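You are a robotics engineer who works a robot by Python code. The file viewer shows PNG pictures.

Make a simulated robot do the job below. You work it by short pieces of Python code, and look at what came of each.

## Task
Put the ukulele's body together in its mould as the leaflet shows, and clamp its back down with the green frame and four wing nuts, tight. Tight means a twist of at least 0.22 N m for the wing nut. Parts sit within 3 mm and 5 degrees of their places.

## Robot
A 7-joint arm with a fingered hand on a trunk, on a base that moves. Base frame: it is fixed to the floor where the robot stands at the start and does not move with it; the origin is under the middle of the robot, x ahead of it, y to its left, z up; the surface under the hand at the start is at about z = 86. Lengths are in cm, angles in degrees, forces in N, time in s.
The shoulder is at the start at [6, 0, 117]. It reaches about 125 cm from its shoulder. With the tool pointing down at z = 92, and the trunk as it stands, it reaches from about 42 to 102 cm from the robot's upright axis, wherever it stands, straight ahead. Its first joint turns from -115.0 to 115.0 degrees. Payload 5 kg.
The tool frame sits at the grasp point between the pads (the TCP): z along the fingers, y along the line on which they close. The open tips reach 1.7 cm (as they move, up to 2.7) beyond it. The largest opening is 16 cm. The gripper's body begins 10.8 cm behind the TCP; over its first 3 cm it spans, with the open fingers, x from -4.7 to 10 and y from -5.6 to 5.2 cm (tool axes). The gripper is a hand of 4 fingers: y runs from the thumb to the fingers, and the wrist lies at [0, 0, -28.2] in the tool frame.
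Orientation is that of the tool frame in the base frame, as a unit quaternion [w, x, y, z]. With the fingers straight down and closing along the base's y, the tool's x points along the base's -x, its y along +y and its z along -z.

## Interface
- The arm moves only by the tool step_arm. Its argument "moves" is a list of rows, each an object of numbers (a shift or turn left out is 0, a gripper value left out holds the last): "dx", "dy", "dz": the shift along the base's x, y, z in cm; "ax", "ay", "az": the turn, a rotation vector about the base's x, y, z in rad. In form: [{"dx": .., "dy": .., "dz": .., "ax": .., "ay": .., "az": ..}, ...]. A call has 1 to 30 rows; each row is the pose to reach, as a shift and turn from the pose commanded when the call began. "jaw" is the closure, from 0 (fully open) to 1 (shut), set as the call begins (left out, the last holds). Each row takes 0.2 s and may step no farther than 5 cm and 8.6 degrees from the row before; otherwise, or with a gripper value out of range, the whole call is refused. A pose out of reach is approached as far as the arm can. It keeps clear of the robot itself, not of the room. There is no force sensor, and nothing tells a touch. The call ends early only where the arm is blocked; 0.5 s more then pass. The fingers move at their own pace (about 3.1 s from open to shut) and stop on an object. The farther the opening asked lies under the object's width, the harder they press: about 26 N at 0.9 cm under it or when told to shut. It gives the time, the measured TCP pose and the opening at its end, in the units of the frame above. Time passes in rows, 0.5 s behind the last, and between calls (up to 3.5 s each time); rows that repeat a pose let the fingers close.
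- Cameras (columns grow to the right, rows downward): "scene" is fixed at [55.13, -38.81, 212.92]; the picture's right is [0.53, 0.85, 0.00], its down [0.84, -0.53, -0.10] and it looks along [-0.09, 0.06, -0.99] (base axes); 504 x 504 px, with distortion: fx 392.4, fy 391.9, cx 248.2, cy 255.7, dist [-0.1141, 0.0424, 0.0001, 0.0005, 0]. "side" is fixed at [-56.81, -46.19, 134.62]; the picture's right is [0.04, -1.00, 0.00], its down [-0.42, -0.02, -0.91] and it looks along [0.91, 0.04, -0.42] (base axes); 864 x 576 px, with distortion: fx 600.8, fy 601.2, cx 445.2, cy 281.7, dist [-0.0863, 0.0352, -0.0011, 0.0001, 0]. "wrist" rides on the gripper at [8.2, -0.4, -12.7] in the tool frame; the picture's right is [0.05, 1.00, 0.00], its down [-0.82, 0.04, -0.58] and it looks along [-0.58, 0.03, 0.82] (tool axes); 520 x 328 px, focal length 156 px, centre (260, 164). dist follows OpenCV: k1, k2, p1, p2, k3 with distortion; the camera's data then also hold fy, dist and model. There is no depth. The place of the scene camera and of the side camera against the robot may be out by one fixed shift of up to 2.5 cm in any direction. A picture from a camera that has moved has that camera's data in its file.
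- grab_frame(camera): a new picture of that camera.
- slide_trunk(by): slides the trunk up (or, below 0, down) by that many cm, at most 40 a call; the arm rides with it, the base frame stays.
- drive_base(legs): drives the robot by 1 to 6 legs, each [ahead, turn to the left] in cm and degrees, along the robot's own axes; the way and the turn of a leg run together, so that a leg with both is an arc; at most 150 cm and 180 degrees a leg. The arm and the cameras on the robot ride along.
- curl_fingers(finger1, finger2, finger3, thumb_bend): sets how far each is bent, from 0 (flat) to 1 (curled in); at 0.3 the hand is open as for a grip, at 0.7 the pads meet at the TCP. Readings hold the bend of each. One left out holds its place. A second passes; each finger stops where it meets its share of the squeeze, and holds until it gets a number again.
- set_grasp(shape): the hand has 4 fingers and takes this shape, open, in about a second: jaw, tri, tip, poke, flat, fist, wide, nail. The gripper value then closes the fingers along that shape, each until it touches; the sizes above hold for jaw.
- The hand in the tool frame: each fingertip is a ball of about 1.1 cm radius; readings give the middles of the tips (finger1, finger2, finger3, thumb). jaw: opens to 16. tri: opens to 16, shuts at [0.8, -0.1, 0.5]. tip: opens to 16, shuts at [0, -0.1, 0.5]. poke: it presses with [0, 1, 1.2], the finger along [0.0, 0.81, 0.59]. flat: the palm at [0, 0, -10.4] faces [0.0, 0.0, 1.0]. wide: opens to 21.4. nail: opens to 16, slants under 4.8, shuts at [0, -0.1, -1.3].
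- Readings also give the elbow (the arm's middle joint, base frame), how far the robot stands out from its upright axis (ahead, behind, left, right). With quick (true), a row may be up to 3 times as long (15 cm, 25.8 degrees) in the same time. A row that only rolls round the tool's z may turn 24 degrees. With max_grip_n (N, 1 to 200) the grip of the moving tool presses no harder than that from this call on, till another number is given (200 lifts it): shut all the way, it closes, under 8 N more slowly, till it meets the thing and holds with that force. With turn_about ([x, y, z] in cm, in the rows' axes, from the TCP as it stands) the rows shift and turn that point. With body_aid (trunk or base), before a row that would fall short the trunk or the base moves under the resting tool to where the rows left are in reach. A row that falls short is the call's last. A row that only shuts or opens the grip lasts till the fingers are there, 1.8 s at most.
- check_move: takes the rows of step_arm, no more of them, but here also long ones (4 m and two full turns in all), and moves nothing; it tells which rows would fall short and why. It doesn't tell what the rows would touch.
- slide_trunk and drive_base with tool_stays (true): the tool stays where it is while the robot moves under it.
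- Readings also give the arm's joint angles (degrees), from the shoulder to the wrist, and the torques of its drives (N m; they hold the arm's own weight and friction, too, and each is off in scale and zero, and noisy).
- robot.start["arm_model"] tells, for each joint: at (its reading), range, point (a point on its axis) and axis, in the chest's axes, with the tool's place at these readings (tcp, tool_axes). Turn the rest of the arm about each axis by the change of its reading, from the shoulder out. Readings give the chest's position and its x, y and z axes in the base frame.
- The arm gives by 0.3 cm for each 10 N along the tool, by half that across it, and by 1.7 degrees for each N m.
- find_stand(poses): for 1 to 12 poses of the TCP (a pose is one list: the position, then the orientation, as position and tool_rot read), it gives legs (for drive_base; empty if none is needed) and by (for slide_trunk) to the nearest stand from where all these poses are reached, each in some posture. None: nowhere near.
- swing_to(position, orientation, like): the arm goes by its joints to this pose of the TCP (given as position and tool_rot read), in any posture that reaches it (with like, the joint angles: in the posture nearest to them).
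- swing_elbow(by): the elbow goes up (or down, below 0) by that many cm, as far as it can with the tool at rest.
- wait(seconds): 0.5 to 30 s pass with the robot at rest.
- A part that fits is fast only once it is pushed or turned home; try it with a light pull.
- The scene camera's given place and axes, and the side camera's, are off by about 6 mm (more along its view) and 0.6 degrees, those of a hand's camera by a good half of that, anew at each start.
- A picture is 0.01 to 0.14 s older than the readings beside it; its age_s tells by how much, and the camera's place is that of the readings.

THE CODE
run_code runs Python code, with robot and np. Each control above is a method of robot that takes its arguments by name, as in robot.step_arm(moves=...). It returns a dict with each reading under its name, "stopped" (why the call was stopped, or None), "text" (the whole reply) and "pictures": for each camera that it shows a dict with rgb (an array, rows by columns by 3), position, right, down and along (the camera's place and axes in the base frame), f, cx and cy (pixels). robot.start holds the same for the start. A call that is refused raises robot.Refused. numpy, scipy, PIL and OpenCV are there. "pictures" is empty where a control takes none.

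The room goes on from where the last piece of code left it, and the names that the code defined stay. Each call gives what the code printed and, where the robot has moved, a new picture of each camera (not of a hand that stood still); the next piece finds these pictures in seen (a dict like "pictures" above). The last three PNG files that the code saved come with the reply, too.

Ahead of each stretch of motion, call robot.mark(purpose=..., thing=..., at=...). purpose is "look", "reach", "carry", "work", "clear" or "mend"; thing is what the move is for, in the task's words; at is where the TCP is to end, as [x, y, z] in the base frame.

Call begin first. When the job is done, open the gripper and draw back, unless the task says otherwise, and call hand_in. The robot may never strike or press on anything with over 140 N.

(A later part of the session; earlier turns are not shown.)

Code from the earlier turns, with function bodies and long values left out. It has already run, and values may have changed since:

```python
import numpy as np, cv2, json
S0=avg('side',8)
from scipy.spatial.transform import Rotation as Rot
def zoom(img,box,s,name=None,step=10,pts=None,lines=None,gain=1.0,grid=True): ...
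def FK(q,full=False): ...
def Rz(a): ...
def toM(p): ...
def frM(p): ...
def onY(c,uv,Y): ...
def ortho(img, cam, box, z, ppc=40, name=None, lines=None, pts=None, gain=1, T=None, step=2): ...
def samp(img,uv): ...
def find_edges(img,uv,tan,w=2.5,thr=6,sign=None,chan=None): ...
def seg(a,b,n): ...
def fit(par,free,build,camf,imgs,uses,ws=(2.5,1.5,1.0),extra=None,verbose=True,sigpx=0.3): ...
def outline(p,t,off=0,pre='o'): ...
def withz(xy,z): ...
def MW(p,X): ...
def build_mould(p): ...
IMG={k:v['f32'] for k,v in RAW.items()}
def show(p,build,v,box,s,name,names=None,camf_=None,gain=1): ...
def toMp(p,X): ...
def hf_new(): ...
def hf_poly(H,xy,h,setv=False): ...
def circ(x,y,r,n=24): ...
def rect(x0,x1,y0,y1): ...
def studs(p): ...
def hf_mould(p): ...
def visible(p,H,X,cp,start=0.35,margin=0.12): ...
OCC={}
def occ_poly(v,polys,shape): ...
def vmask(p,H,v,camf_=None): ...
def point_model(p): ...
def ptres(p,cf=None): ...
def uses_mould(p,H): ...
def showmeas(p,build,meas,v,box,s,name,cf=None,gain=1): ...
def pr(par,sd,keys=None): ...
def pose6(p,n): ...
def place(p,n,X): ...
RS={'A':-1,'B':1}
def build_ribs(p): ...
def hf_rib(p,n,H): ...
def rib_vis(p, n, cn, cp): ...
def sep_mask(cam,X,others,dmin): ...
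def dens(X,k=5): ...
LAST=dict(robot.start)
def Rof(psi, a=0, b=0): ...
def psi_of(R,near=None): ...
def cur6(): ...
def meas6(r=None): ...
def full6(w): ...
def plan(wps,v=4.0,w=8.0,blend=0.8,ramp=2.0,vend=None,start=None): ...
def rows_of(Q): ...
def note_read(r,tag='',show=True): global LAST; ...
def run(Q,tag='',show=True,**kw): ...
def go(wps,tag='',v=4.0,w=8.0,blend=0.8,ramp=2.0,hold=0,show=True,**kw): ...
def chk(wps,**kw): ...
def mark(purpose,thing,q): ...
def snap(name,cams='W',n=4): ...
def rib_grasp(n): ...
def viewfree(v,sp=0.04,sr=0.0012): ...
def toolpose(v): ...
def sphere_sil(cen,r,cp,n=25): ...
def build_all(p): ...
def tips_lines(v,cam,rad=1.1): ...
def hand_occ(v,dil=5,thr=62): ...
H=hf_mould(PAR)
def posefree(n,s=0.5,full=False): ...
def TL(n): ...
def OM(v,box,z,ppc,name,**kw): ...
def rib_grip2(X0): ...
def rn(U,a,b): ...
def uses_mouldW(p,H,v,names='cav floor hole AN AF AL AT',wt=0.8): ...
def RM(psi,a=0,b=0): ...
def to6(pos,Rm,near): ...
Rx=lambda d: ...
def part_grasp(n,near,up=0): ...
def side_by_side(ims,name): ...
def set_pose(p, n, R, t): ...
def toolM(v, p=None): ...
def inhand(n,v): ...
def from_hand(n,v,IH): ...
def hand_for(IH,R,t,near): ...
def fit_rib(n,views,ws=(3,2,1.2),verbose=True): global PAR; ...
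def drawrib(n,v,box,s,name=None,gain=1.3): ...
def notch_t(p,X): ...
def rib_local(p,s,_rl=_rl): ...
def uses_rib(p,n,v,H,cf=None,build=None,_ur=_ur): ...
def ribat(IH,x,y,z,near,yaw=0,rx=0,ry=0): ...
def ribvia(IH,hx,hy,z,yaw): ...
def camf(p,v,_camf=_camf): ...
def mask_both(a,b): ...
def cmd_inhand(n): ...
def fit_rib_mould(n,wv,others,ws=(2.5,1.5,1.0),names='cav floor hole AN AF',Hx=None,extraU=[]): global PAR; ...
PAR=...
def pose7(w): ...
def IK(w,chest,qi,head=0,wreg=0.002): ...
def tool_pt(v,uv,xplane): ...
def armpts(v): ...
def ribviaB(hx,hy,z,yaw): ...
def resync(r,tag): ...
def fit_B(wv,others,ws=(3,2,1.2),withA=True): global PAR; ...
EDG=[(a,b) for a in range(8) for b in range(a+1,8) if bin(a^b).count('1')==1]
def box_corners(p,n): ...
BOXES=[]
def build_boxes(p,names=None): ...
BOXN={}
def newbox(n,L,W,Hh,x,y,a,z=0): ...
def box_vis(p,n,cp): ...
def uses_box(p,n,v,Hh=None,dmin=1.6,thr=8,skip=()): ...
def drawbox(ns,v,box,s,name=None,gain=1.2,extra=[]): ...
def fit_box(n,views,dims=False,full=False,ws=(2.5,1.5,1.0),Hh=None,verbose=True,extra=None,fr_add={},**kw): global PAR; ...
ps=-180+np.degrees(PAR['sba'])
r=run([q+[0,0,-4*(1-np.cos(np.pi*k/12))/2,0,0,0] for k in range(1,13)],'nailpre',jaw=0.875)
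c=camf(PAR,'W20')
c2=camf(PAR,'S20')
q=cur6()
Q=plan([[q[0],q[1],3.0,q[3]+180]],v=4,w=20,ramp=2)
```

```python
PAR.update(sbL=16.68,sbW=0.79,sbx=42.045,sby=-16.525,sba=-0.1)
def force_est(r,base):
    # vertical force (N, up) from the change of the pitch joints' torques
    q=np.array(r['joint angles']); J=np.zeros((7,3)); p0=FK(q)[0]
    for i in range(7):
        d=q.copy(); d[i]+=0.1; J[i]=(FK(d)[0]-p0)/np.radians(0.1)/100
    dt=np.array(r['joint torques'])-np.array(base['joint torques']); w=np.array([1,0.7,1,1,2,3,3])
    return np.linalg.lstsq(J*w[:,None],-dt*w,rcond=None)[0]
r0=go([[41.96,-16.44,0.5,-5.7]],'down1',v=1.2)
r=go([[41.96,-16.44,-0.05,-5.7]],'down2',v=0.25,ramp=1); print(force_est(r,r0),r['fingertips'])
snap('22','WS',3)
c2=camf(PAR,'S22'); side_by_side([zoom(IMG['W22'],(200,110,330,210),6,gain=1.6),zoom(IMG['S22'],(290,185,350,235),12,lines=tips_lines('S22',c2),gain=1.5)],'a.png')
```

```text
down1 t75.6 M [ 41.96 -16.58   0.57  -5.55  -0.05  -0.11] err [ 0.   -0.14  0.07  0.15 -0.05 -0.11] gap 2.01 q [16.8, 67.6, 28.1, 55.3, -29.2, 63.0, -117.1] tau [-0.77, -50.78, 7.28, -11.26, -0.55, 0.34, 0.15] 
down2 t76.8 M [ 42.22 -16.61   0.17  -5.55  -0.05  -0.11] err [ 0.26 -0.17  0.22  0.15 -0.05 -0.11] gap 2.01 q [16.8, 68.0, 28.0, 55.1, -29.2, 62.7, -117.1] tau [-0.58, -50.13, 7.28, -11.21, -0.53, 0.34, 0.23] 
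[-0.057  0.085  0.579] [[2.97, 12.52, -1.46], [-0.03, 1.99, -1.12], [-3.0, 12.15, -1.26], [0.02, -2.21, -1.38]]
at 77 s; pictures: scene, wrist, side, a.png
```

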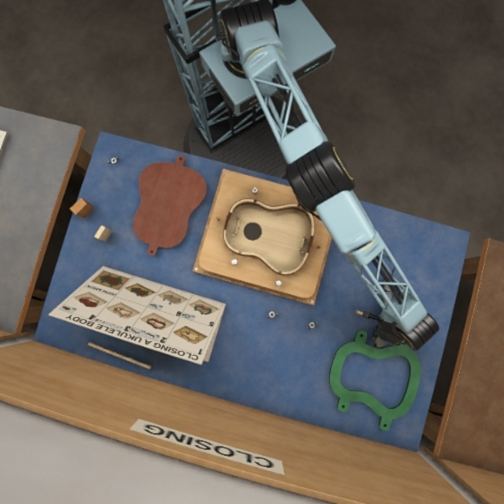

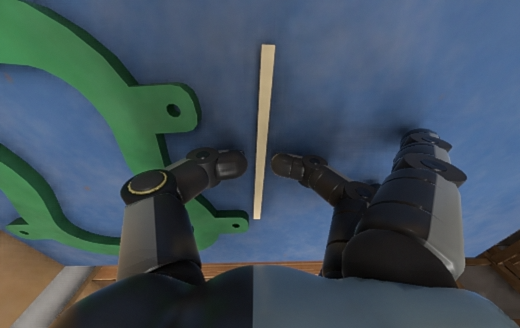

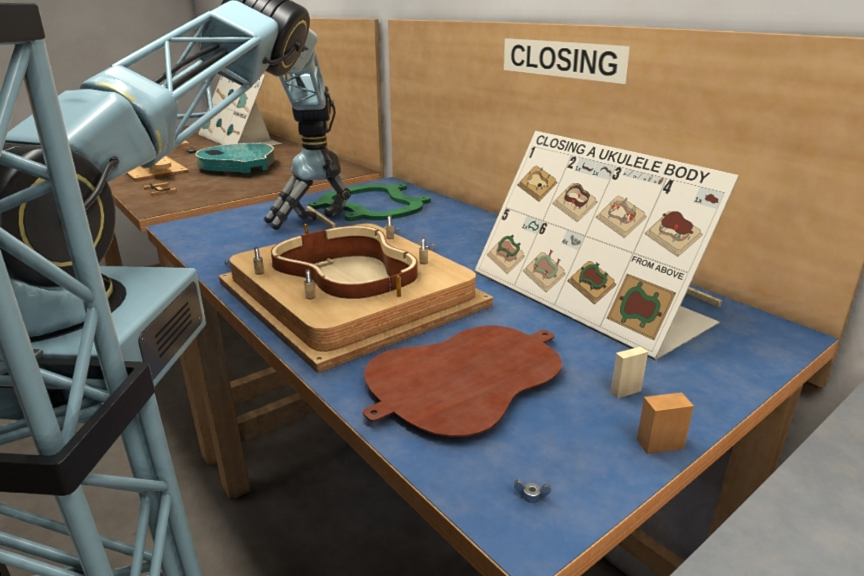

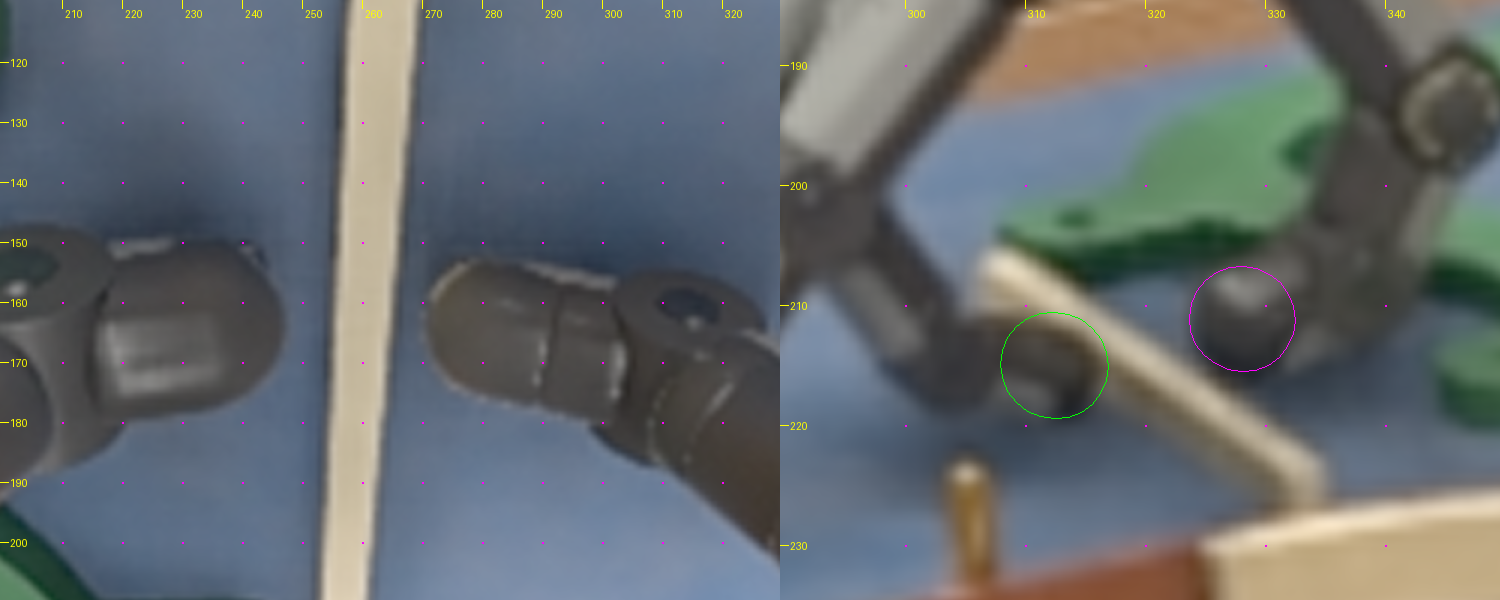

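```python
r=go([[41.93,-16.37,-0.27,-5.7]],'down3',v=0.15,ramp=1); print(force_est(r,r0),r['fingertips'])
```

```text
down3 t77.4 M [ 42.28 -16.49  -0.09  -5.55  -0.05  -0.11] err [ 0.35 -0.12  0.18  0.15 -0.05 -0.11] gap 2.01 q [16.8, 68.0, 28.0, 55.3, -29.3, 62.5, -117.0] tau [-0.7, -50.38, 6.9, -11.29, -0.64, 0.35, 0.27] 
[-0.068  0.264  0.462] [[2.97, 12.52, -1.46], [-0.03, 1.99, -1.12], [-3.0, 12.15, -1.26], [0.02, -2.21, -1.38]]
at 77 s; pictures: scene, wrist, side
```

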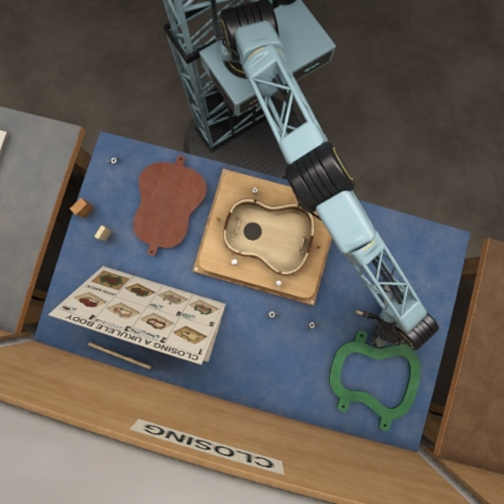

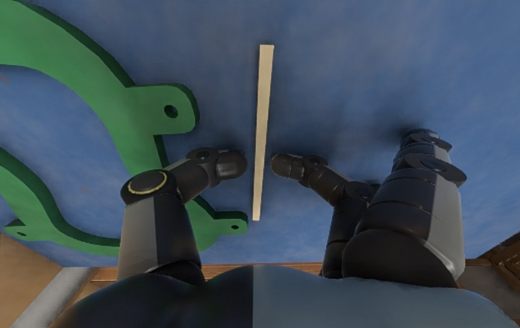

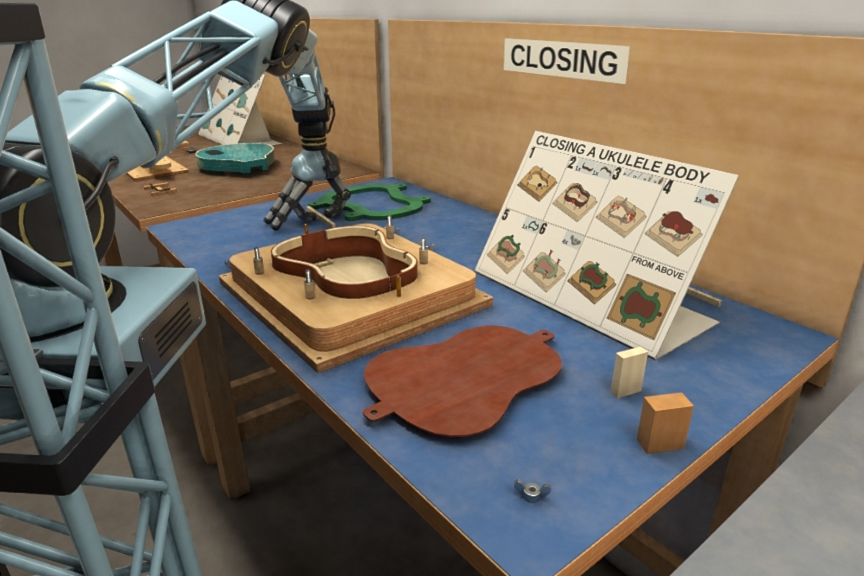

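```python
r=go([[41.88,-16.37,-0.48,-5.7]],'down4',v=0.15,ramp=1); f=force_est(r,r0); print(f,r['fingertips'])
snap('23','W',3); hand_occ('W23'); OCC['W23'][:225,250:272]=0
fit_box('sb',['W23'],fr_add={'sbz':(0,.3)},dmin=1.3); print(toolM('W23')[1])
```

```text
down4 t78.2 M [ 42.07 -16.58  -0.3   -5.55  -0.09  -0.21] err [ 0.19 -0.21  0.18  0.15 -0.09 -0.21] gap 2.09 q [16.8, 68.0, 28.0, 55.4, -29.3, 62.3, -117.1] tau [0.03, -47.35, 5.6, -8.99, -0.67, 0.67, 0.16] 
[1.225 0.864 4.131] [[2.97, 12.52, -1.46], [-0.03, 1.99, -1.12], [-3.0, 12.15, -1.26], [0.02, -2.21, -1.38]]
{'sbx': (41.935, 0.01), 'sby': (-16.633, 0.005), 'sba': (-0.1, 0.001), 'sbz': (-0.027, 0.024)}
[ 41.995 -16.695  -0.214]
at 78 s; pictures: scene, wrist, side
```

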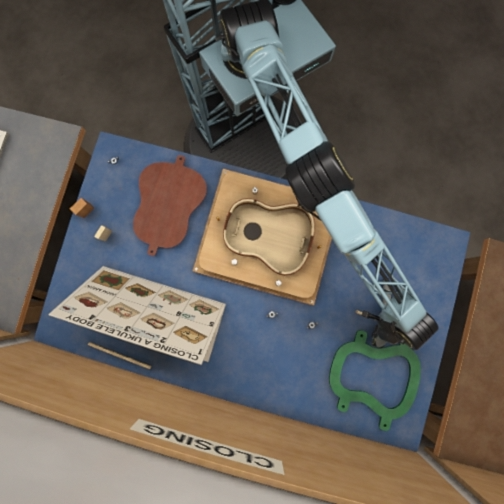

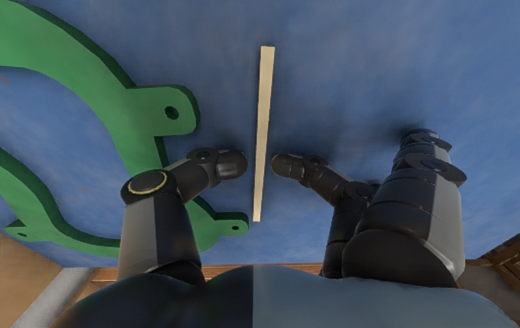

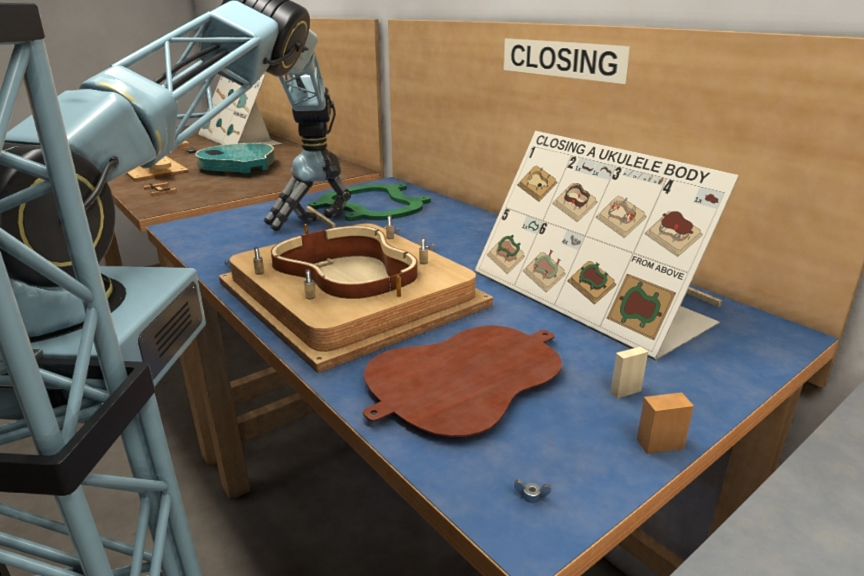

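```python
q=cur6()+[0,0,0.04,0,0,0]
r=run([q]*6,'shut',jaw=1.0,max_grip_n=5); print(r['fingertips'],force_est(r,r0))
mark('carry','short brace',[-6.7,0,7.0])
r=go([q+[0,0,2.4,0,0,0]],'lift',v=0.8,ramp=1); print(r['fingertips'])
snap('24','WS'); 
side_by_side([zoom(IMG['W24'],(200,30,330,230),4,gain=1.4),zoom(IMG['S24'],(290,175,350,235),12,gain=1.5)],'a.png')
```

```text
shut t79.9 M [ 42.19 -16.26  -0.14  -5.55   0.89  -0.26] err [ 0.31  0.11  0.3   0.15  0.89 -0.26] gap 0.45 q [17.1, 68.2, 28.4, 55.1, -28.8, 63.0, -117.6] tau [0.86, -46.36, 5.29, -10.63, -1.65, -0.12, 0.3] 
[[2.99, 11.58, -0.82], [-0.04, 1.13, -1.23], [-3.0, 11.6, -0.81], [0.02, -1.65, -1.41]] [-2.159  2.376  5.88 ]
lift t81.3 M [ 41.99 -16.43   1.99  -5.66   0.06  -0.15] err [ 0.11 -0.06  0.03  0.04  0.06 -0.15] gap 0.44 q [17.0, 66.5, 28.2, 55.7, -28.8, 63.7, -117.2] tau [-0.17, -49.17, 7.18, -12.14, -0.47, 0.34, 0.22] 
[[2.99, 9.99, 0.18], [-0.04, 1.13, -1.23], [-3.0, 10.5, 0.16], [0.02, -1.65, -1.41]]
at 81 s; pictures: scene, wrist, side, a.png
```

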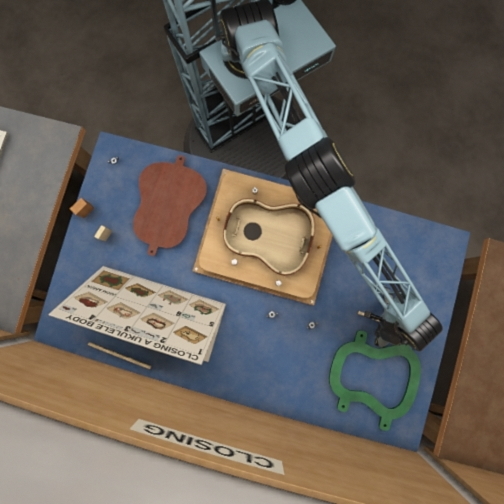

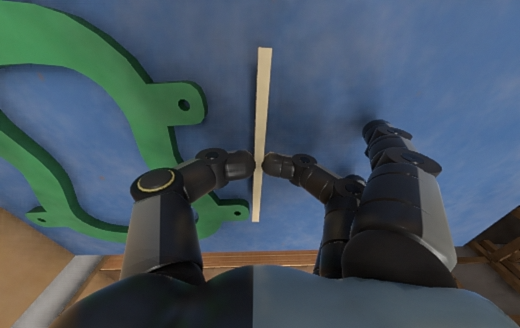

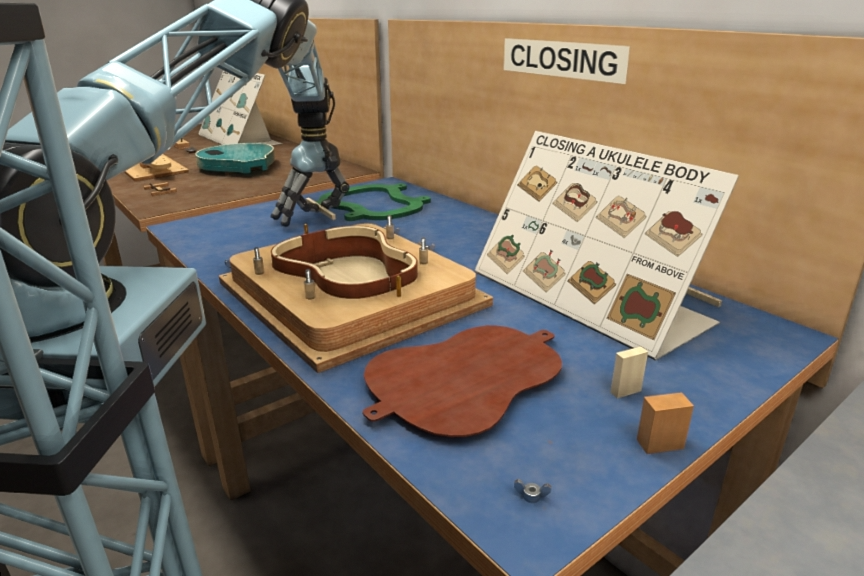

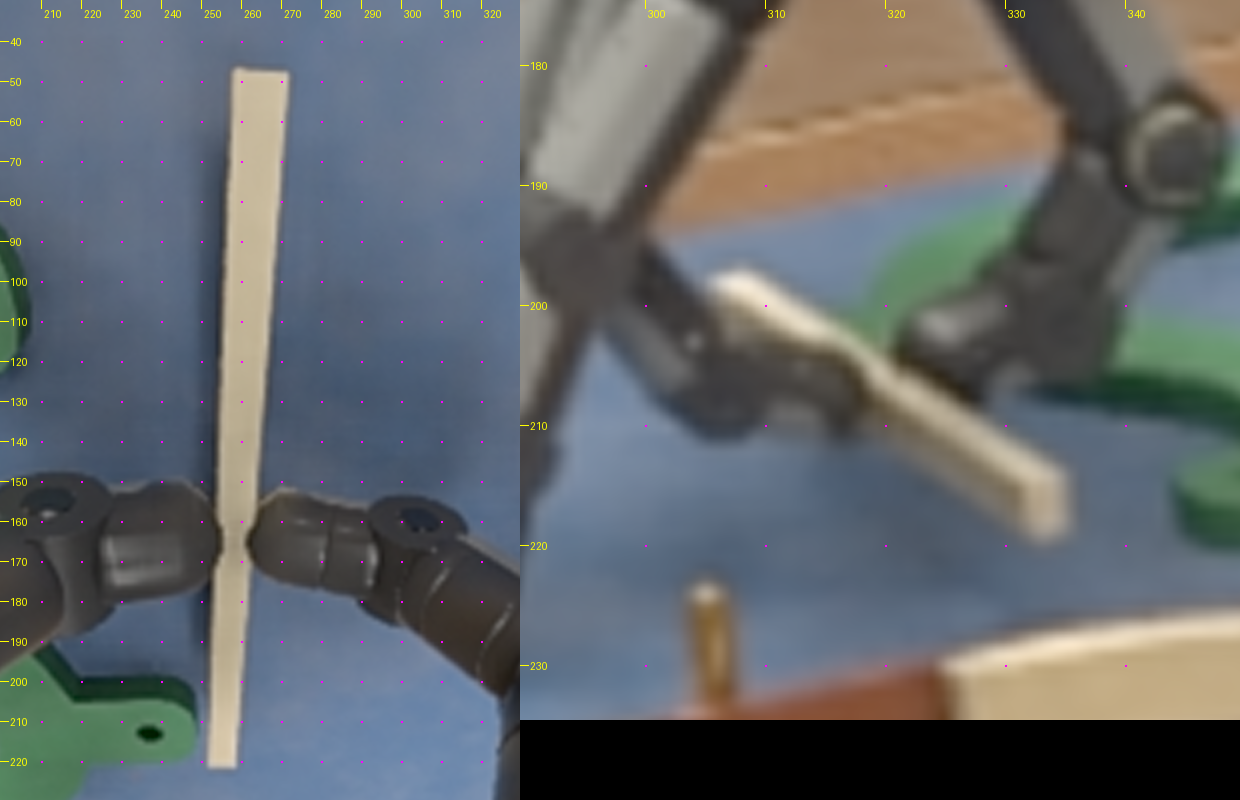

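```python
hand_occ('W24'); OCC['W24'][:150,248:276]=0; OCC['W24'][180:226,249:265]=0; viewfree('W24')
PAR.update(sbz=2.2); fit_box('sb',['W24'],full=True,dmin=1.3,fr_add={'sbrx':(0,.02),'sbry':(0,.02)})
IHv=inhand('sb','W24'); print(hand_for(IHv,np.eye(3),np.zeros(3),0))
q=cur6()
wps=[[q[0],q[1],7,-8],[q[0]-6,q[1]+2,13.5,-20],[0,-1,13.5,-85],[-6.7,0,12.5,-90],[-6.7,0,8.85,-90]]
Q=chk(wps,v=4,blend=0.7); r=run(Q,'carry'); print(r['fingertips'])
snap('25','WS'); viewfree('W25'); hand_occ('W25')
from_hand('sb','W25',IHv)
side_by_side([drawbox(['sb'],'W25',(200,10,330,250),4),drawbox(['sb'],'S25',(310,220,430,300),8)],'a.png')
```

```text
{'sbx': (42.057, 0.011), 'sby': (-16.591, 0.023), 'sba': (-0.099, 0.001), 'sbz': (2.419, 0.068), 'sbrx': (-0.0, 0.02), 'sbry': (0.01, 0.008)}
[ 0.011  0.089 -0.324 -0.072  0.128 -0.718]
18 rows: every row is in reach
carry t85.4 M [ -6.58  -0.26   8.84 -90.07  -0.15   0.06] err [ 0.12 -0.26 -0.01 -0.07 -0.15  0.06] gap 0.44 q [42.7, 23.3, 10.9, 127.8, -8.8, 29.5, -66.6] tau [-1.29, -27.57, 2.47, -7.63, -0.75, 0.47, 0.15] 
[[2.99, 9.99, 0.18], [-0.04, 1.13, -1.23], [-2.97, 10.6, -0.03], [0.02, -1.65, -1.41]]
at 85 s; pictures: scene, wrist, side, a.png
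```

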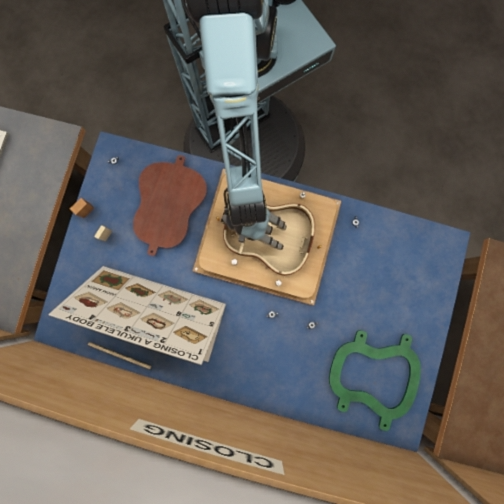

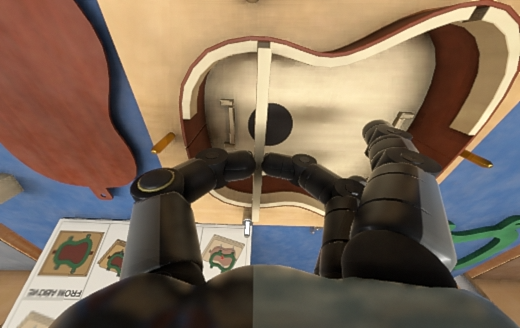

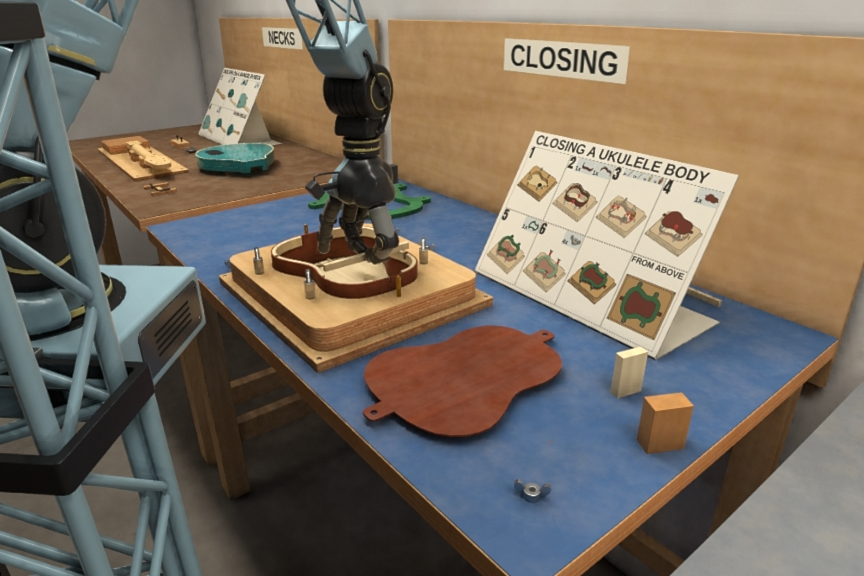

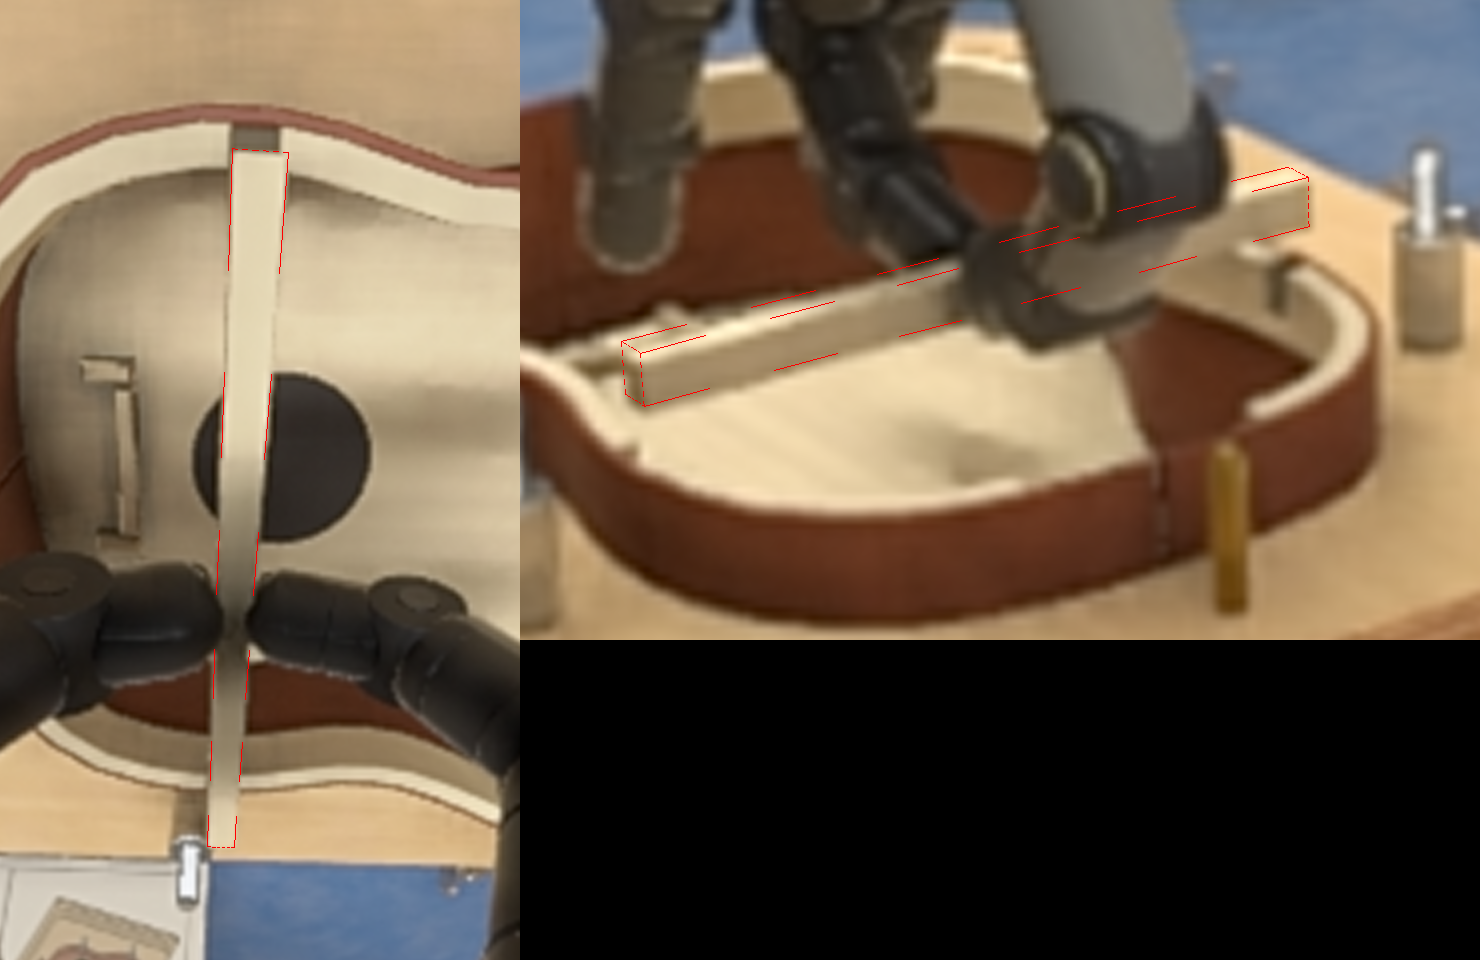

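```python
def build_all(p):
    c=build_mould(p); c.update(build_ribs(p)); c.update(build_boxes(p,ACT)); return c
ACT=['sb']
def box_occ(n,v,dil=5):
    c=camf(PAR,v); uv=c.proj(place(PAR,n,box_corners(PAR,n))); o=np.zeros(IMG[v].shape[:2],np.uint8)
    cv2.fillConvexPoly(o,cv2.convexHull(uv.round().astype(np.int32))[:,0],1); return cv2.dilate(o,np.ones((dil,dil),np.uint8))
def notin(o): return lambda X,uv:o[np.clip(uv[:,1].round().astype(int),0,o.shape[0]-1),np.clip(uv[:,0].round().astype(int),0,o.shape[1]-1)]==0
def masked(U,m): return [(u[0],u[1],mask_both(u[2],m),*u[3:]) for u in U]
PAR.update(Bx=0,By=0.02,Bz=PAR['hf'],Ba=0,Brx=0,Bry=0,Az=PAR['hf'])
HAB=H.copy(); hf_rib(PAR,'A',HAB); hf_rib(PAR,'B',HAB)
def uses_body(v,names='cav hole AN AF AL AT'):
    U=uses_mouldW(PAR,HAB,v,names=names,wt=0.7) if v[0]=='W' else []
    for n in 'AB':
        Ho=H.copy(); hf_rib(PAR,'B' if n=='A' else 'A',Ho)
        U+=[u for u in uses_rib(PAR,n,v,Ho) if not(v[0]!='W' and u[0][1:] in('to','bo'))]
    return U
OCC['C19']=np.zeros((504,504),np.uint8); OCC['C19'][150:252,296:370]=1
occ_poly('S19',[[(250,100),(330,100),(325,225),(305,236),(285,234),(255,215)]],S0['rgb'].shape)
OCC['W25'][:148,248:276]=0; OCC['W25'][182:226,247:265]=0
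occ_poly('S25',[[(312,150),(404,150),(400,252),(388,262),(372,266),(364,252),(342,238),(332,256),(316,256)]],S0['rgb'].shape)
for w in(2.5,1.5,1.0):
    U=masked(uses_body('W25'),notin(box_occ('sb','W25',3)))+uses_body('C19')+uses_body('S19')+uses_box(PAR,'sb','W25',dmin=1.3,thr=6)+uses_box(PAR,'sb','S25',dmin=1.8)
    fr={**posefree('sb',0.5,True),**viewfree('W25',0.12,0.002),'Ax':(0,.07),'Ay':(0,.07),'Aa':(0,.004),'Bx':(0,.07),'By':(0,.07),'Ba':(0,.004),'nx1':(-6.7,.1),'nx0':(6.6,.05),'sbW':(.79,.05)}
    fr['sbrx']=(PAR['sbrx'],0.01)
    PAR,sd,meas=fit(PAR,fr,build_all,camf,IMG,U,ws=(w,),verbose=False)
pr(PAR,sd)
def notch_pts(k):
    X=PAR['nx%d'%k]; y=notch_t(PAR,X); return [toMp(PAR,place(PAR,n,[X,RS[n]*y,PAR['rh']])) for n in 'BA']
print(notch_pts(1),notch_pts(0))
a=showmeas(PAR,build_all,meas,'W25',(170,20,380,240),4,None); b=OM('W25',(-8.2,-5.2,6.5,9.5),PAR['hf']+PAR['rh'],200,None,step=0.5,pts=notch_pts(1))
side_by_side([a,b],'a.png')
```

```text
{'sbx': (-6.501, 0.014), 'sby': (-0.289, 0.01), 'sba': (-1.573, 0.001), 'sbz': (9.13, 0.01), 'sbrx': (0.002, 0.009), 'sbry': (0.0, 0.002), 'W25dx': (-0.043, 0.012), 'W25dy': (-0.018, 0.015), 'W25dz': (-0.006, 0.007), 'W25rx': (0.001, 0.001), 'W25ry': (-0.002, 0.001), 'W25rz': (-0.0, 0.001), 'Ax': (-0.021, 0.009), 'Ay': (-0.065, 0.005), 'Aa': (0.0, 0.001), 'Bx': (-0.027, 0.008), 'By': (0.003, 0.005), 'Ba': (-0.007, 0.001), 'nx1': (-6.607, 0.013), 'nx0': (6.588, 0.01), 'sbW': (0.81, 0.009)}
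[array([-6.571,  8.465,  8.245]), array([-6.625, -8.48 ,  8.245])] [array([ 6.641, 10.825,  8.245]), array([  6.57 , -10.934,   8.245])]
at 85 s; pictures: a.png
```

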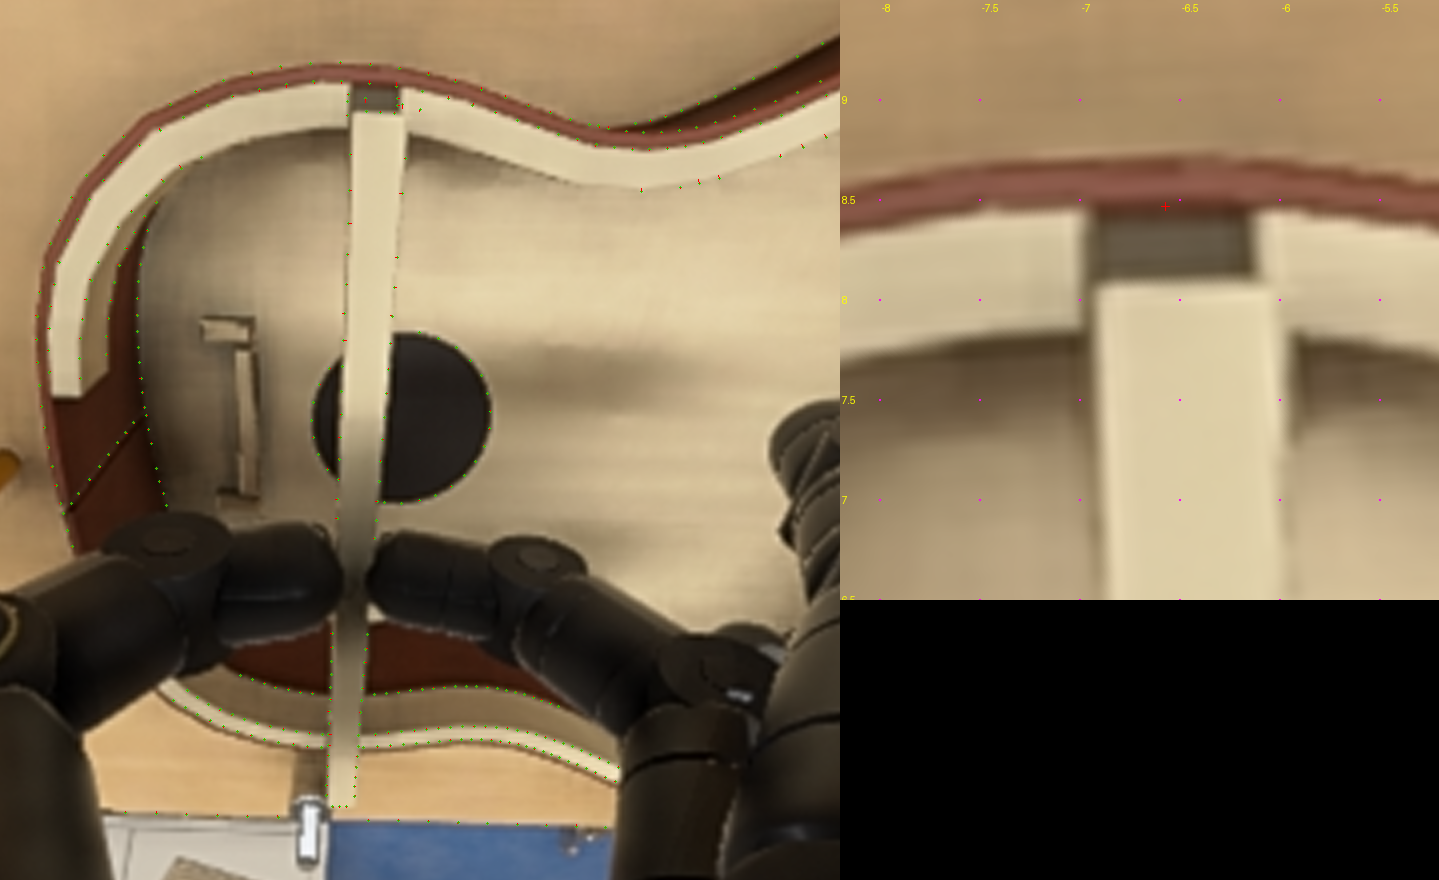

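```python
def boxat(IH,x,y,z,adeg,near,rx=0,ry=0): return hand_for(IH,Rot.from_rotvec(np.radians([rx,ry,0])).as_matrix()@Rz(np.radians(adeg)),np.array([x,y,z]),near)
def refit_held(n,tag,IHv,others=True,occS=None,clear=(),ws=(2.0,1.5,1.0),body=True,priors=None):
    global PAR
    v='W'+tag; snap(tag,'WS' if others else 'W'); viewfree(v); hand_occ(v)
    for sl in clear: OCC[v][sl]=0
    if occS is not None: OCC['S'+tag]=occS
    from_hand(n,v,IHv)
    for w in ws:
        U=masked(uses_body(v),notin(box_occ(n,v,3)))+uses_box(PAR,n,v,dmin=1.3,thr=6)+(uses_box(PAR,n,'S'+tag,HAB,dmin=1.8) if others else [])
        fr={**posefree(n,0.5,True),**viewfree(v,0.12,0.002)}
        if priors: fr.update({n+k:(PAR[n+k],s) for k,s in priors.items()})
        PAR,sd,meas=fit(PAR,fr,build_all,camf,IMG,U,ws=(w,),verbose=False)
    pr(PAR,sd); print('deg',np.degrees([PAR[n+'a'],PAR[n+'rx'],PAR[n+'ry']])); return meas
CLR=[np.s_[:148,248:276],np.s_[182:226,247:265]]
IH=cmd_inhand('sb'); IHv=inhand('sb','W25'); PAR['sbW']=0.8
w=boxat(IH,-6.59,-0.01,8.45,-90.2,-90); w[4:]=cur6()[4:]; print(cur6(),w)
go([w],'align',v=0.3,ramp=1,hold=2)
meas=refit_held('sb','26',IHv,occS=np.roll(OCC['S25'],4,0),clear=CLR,priors=dict(rx=.01))
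side_by_side([OM('W26',(-8.2,-5.2,6.5,9.5),PAR['hf']+PAR['rh'],160,None,step=0.5,pts=notch_pts(1)),drawbox(['sb'],'S26',(310,220,430,300),8)],'a.png')
```

```text
[ -6.7    0.     8.85 -90.     0.     0.  ] [ -6.789   0.279   8.17  -90.073   0.      0.   ]
align t86.7 M [ -6.82   0.2    8.34 -90.07  -0.1   -0.05] err [-0.03 -0.08  0.17  0.   -0.1  -0.05] gap 0.44 q [42.7, 23.6, 10.6, 128.5, -9.0, 28.5, -66.5] tau [-0.9, -26.65, 1.76, -8.76, -0.54, 0.44, 0.02] 
{'sbx': (-6.699, 0.013), 'sby': (0.071, 0.008), 'sba': (-1.572, 0.001), 'sbz': (8.583, 0.009), 'sbrx': (0.013, 0.009), 'sbry': (-0.002, 0.002), 'W26dx': (-0.181, 0.008), 'W26dy': (-0.062, 0.009), 'W26dz': (0.104, 0.006), 'W26rx': (0.001, 0.0), 'W26ry': (-0.001, 0.0), 'W26rz': (-0.0, 0.0)}
deg [-90.08    0.721  -0.097]
at 87 s; pictures: scene, wrist, side, a.png
```

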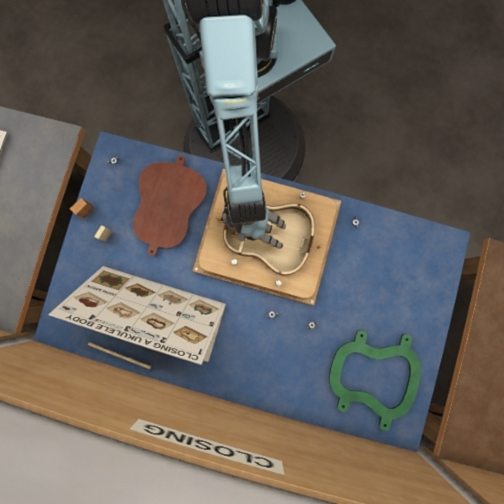

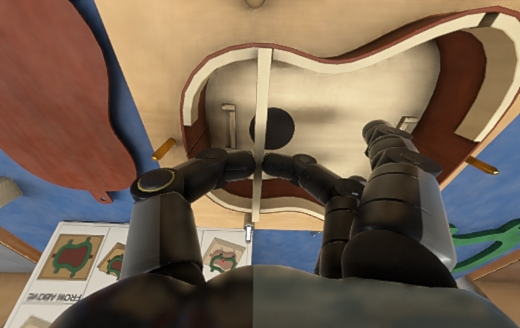

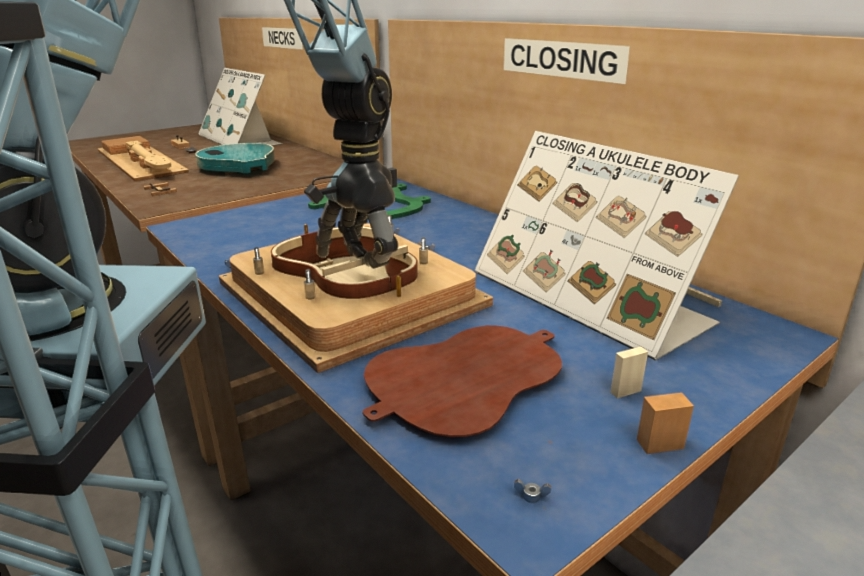

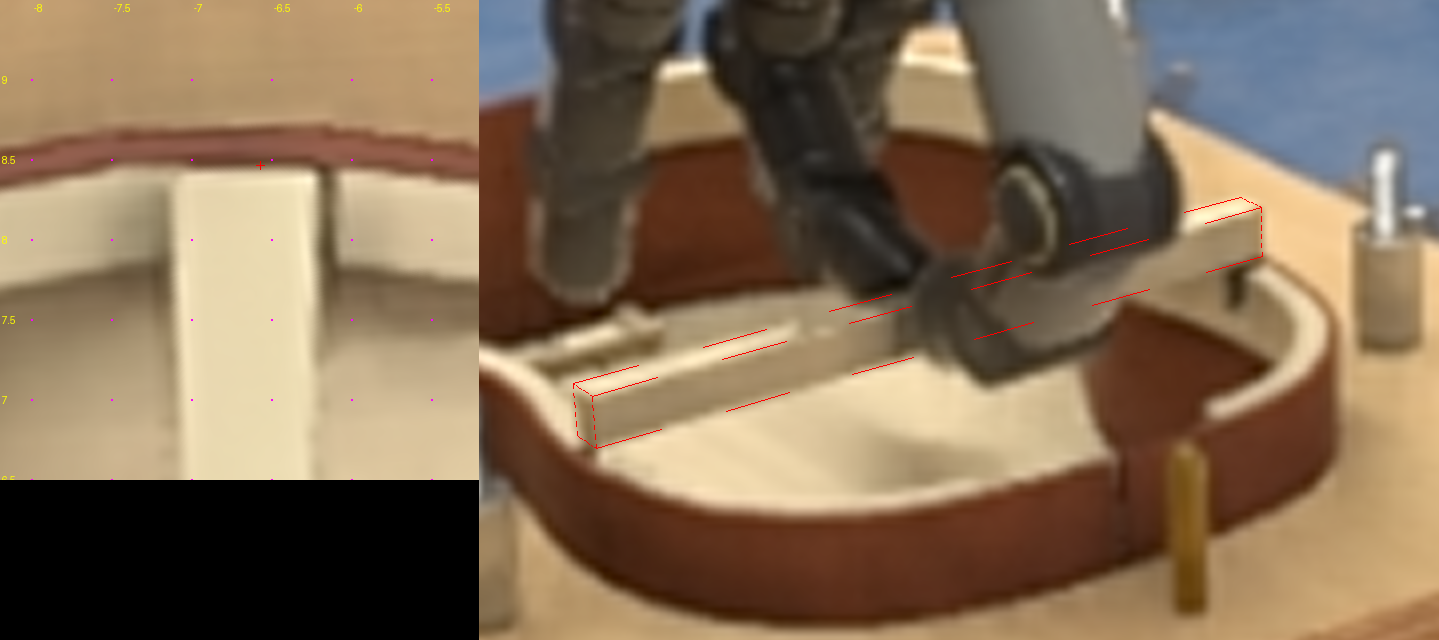

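```python
IHv=inhand('sb','W26')
go([cur6()+[0.11,-0.08,-0.2,-0.1,0,0]],'align2',v=0.2,ramp=1,hold=3)
meas=refit_held('sb','27',IHv,occS=OCC['S26'],clear=CLR,priors=dict(rx=.01))
side_by_side([OM('W27',(-8.2,-5.2,6.5,9.5),PAR['hf']+PAR['rh'],120,None,step=0.5,pts=notch_pts(1))],'a.png')
```

```text
align2 t88.0 M [ -6.48   0.     8.24 -90.07  -0.1   -0.05] err [ 0.2  -0.19  0.27  0.1  -0.1  -0.05] gap 0.45 q [42.4, 23.8, 10.6, 128.3, -9.1, 28.4, -66.2] tau [-0.84, -27.18, 0.86, -7.96, -0.52, 0.52, 0.19] 
{'sbx': (-6.515, 0.013), 'sby': (0.005, 0.008), 'sba': (-1.572, 0.001), 'sbz': (8.423, 0.009), 'sbrx': (0.017, 0.009), 'sbry': (-0.002, 0.001), 'W27dx': (0.085, 0.008), 'W27dy': (0.079, 0.009), 'W27dz': (0.023, 0.006), 'W27rx': (0.001, 0.0), 'W27ry': (-0.002, 0.0), 'W27rz': (-0.0, 0.0)}
deg [-90.048   0.959  -0.117]
at 88 s; pictures: scene, wrist, side, a.png
```

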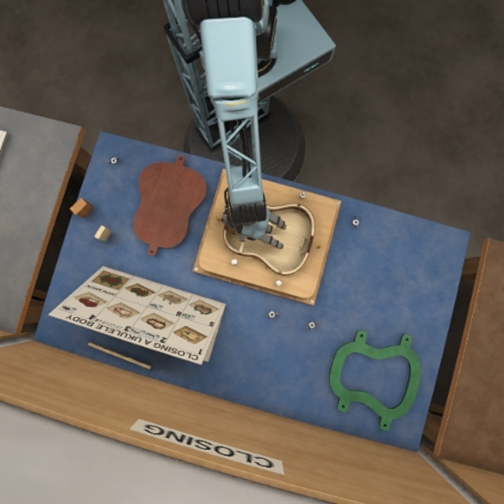

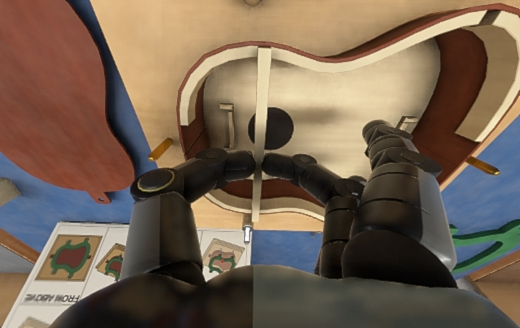

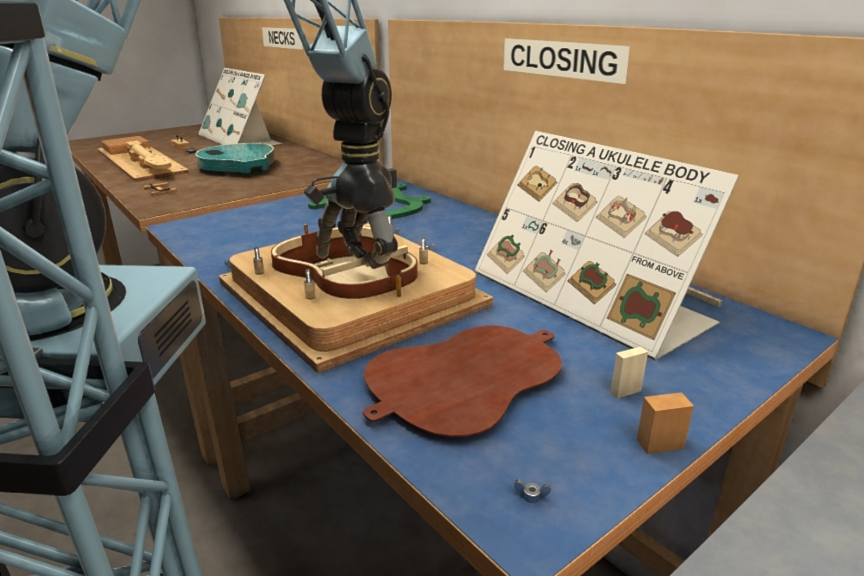

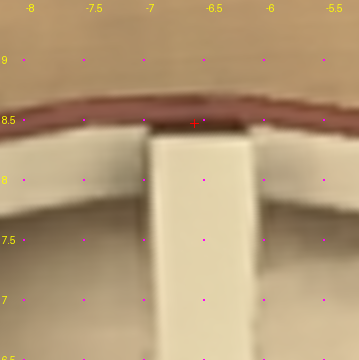

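```python
IHv=inhand('sb','W27'); q=cur6(); r0=LAST
r=run([q+[dx,0,dz,0,0,0] for dx,dz in[(-0.04,-0.12),(-0.06,-0.24),(-0.09,-0.32),(-0.13,-0.35),(-0.15,-0.37),(-0.1,-0.4),(-0.06,-0.44),(-0.06,-0.5),(-0.06,-0.55)]],'find'); print(force_est(r,r0))
meas=refit_held('sb','28',IHv,occS=np.roll(OCC['S26'],3,0),clear=CLR,priors=dict(rx=.03))
side_by_side([OM('W28',(-8.2,-5.2,6.5,9.5),PAR['hf']+PAR['rh'],160,None,step=0.5,pts=notch_pts(1)),drawbox(['sb'],'S28',(310,220,430,300),8)],'a.png')
```

```text
find t90.1 M [ -6.53   0.07   7.42 -90.12  -0.1   -0.05] err [ 0.21 -0.13 -0.    0.05 -0.1  -0.05] gap 0.45 q [42.3, 24.6, 10.3, 128.4, -9.4, 27.6, -66.1] tau [-1.01, -26.58, 1.26, -6.98, -0.66, 0.31, 0.26] 
[-0.505 -0.286  2.424]
{'sbx': (-6.614, 0.03), 'sby': (0.009, 0.024), 'sba': (-1.574, 0.001), 'sbz': (7.616, 0.016), 'sbrx': (-0.017, 0.026), 'sbry': (0.026, 0.002), 'W28dx': (0.044, 0.007), 'W28dy': (0.142, 0.009), 'W28dz': (0.017, 0.006), 'W28rx': (0.001, 0.0), 'W28ry': (-0.004, 0.0), 'W28rz': (0.003, 0.0)}
deg [-90.171  -0.981   1.504]
at 90 s; pictures: scene, wrist, side, a.png
```

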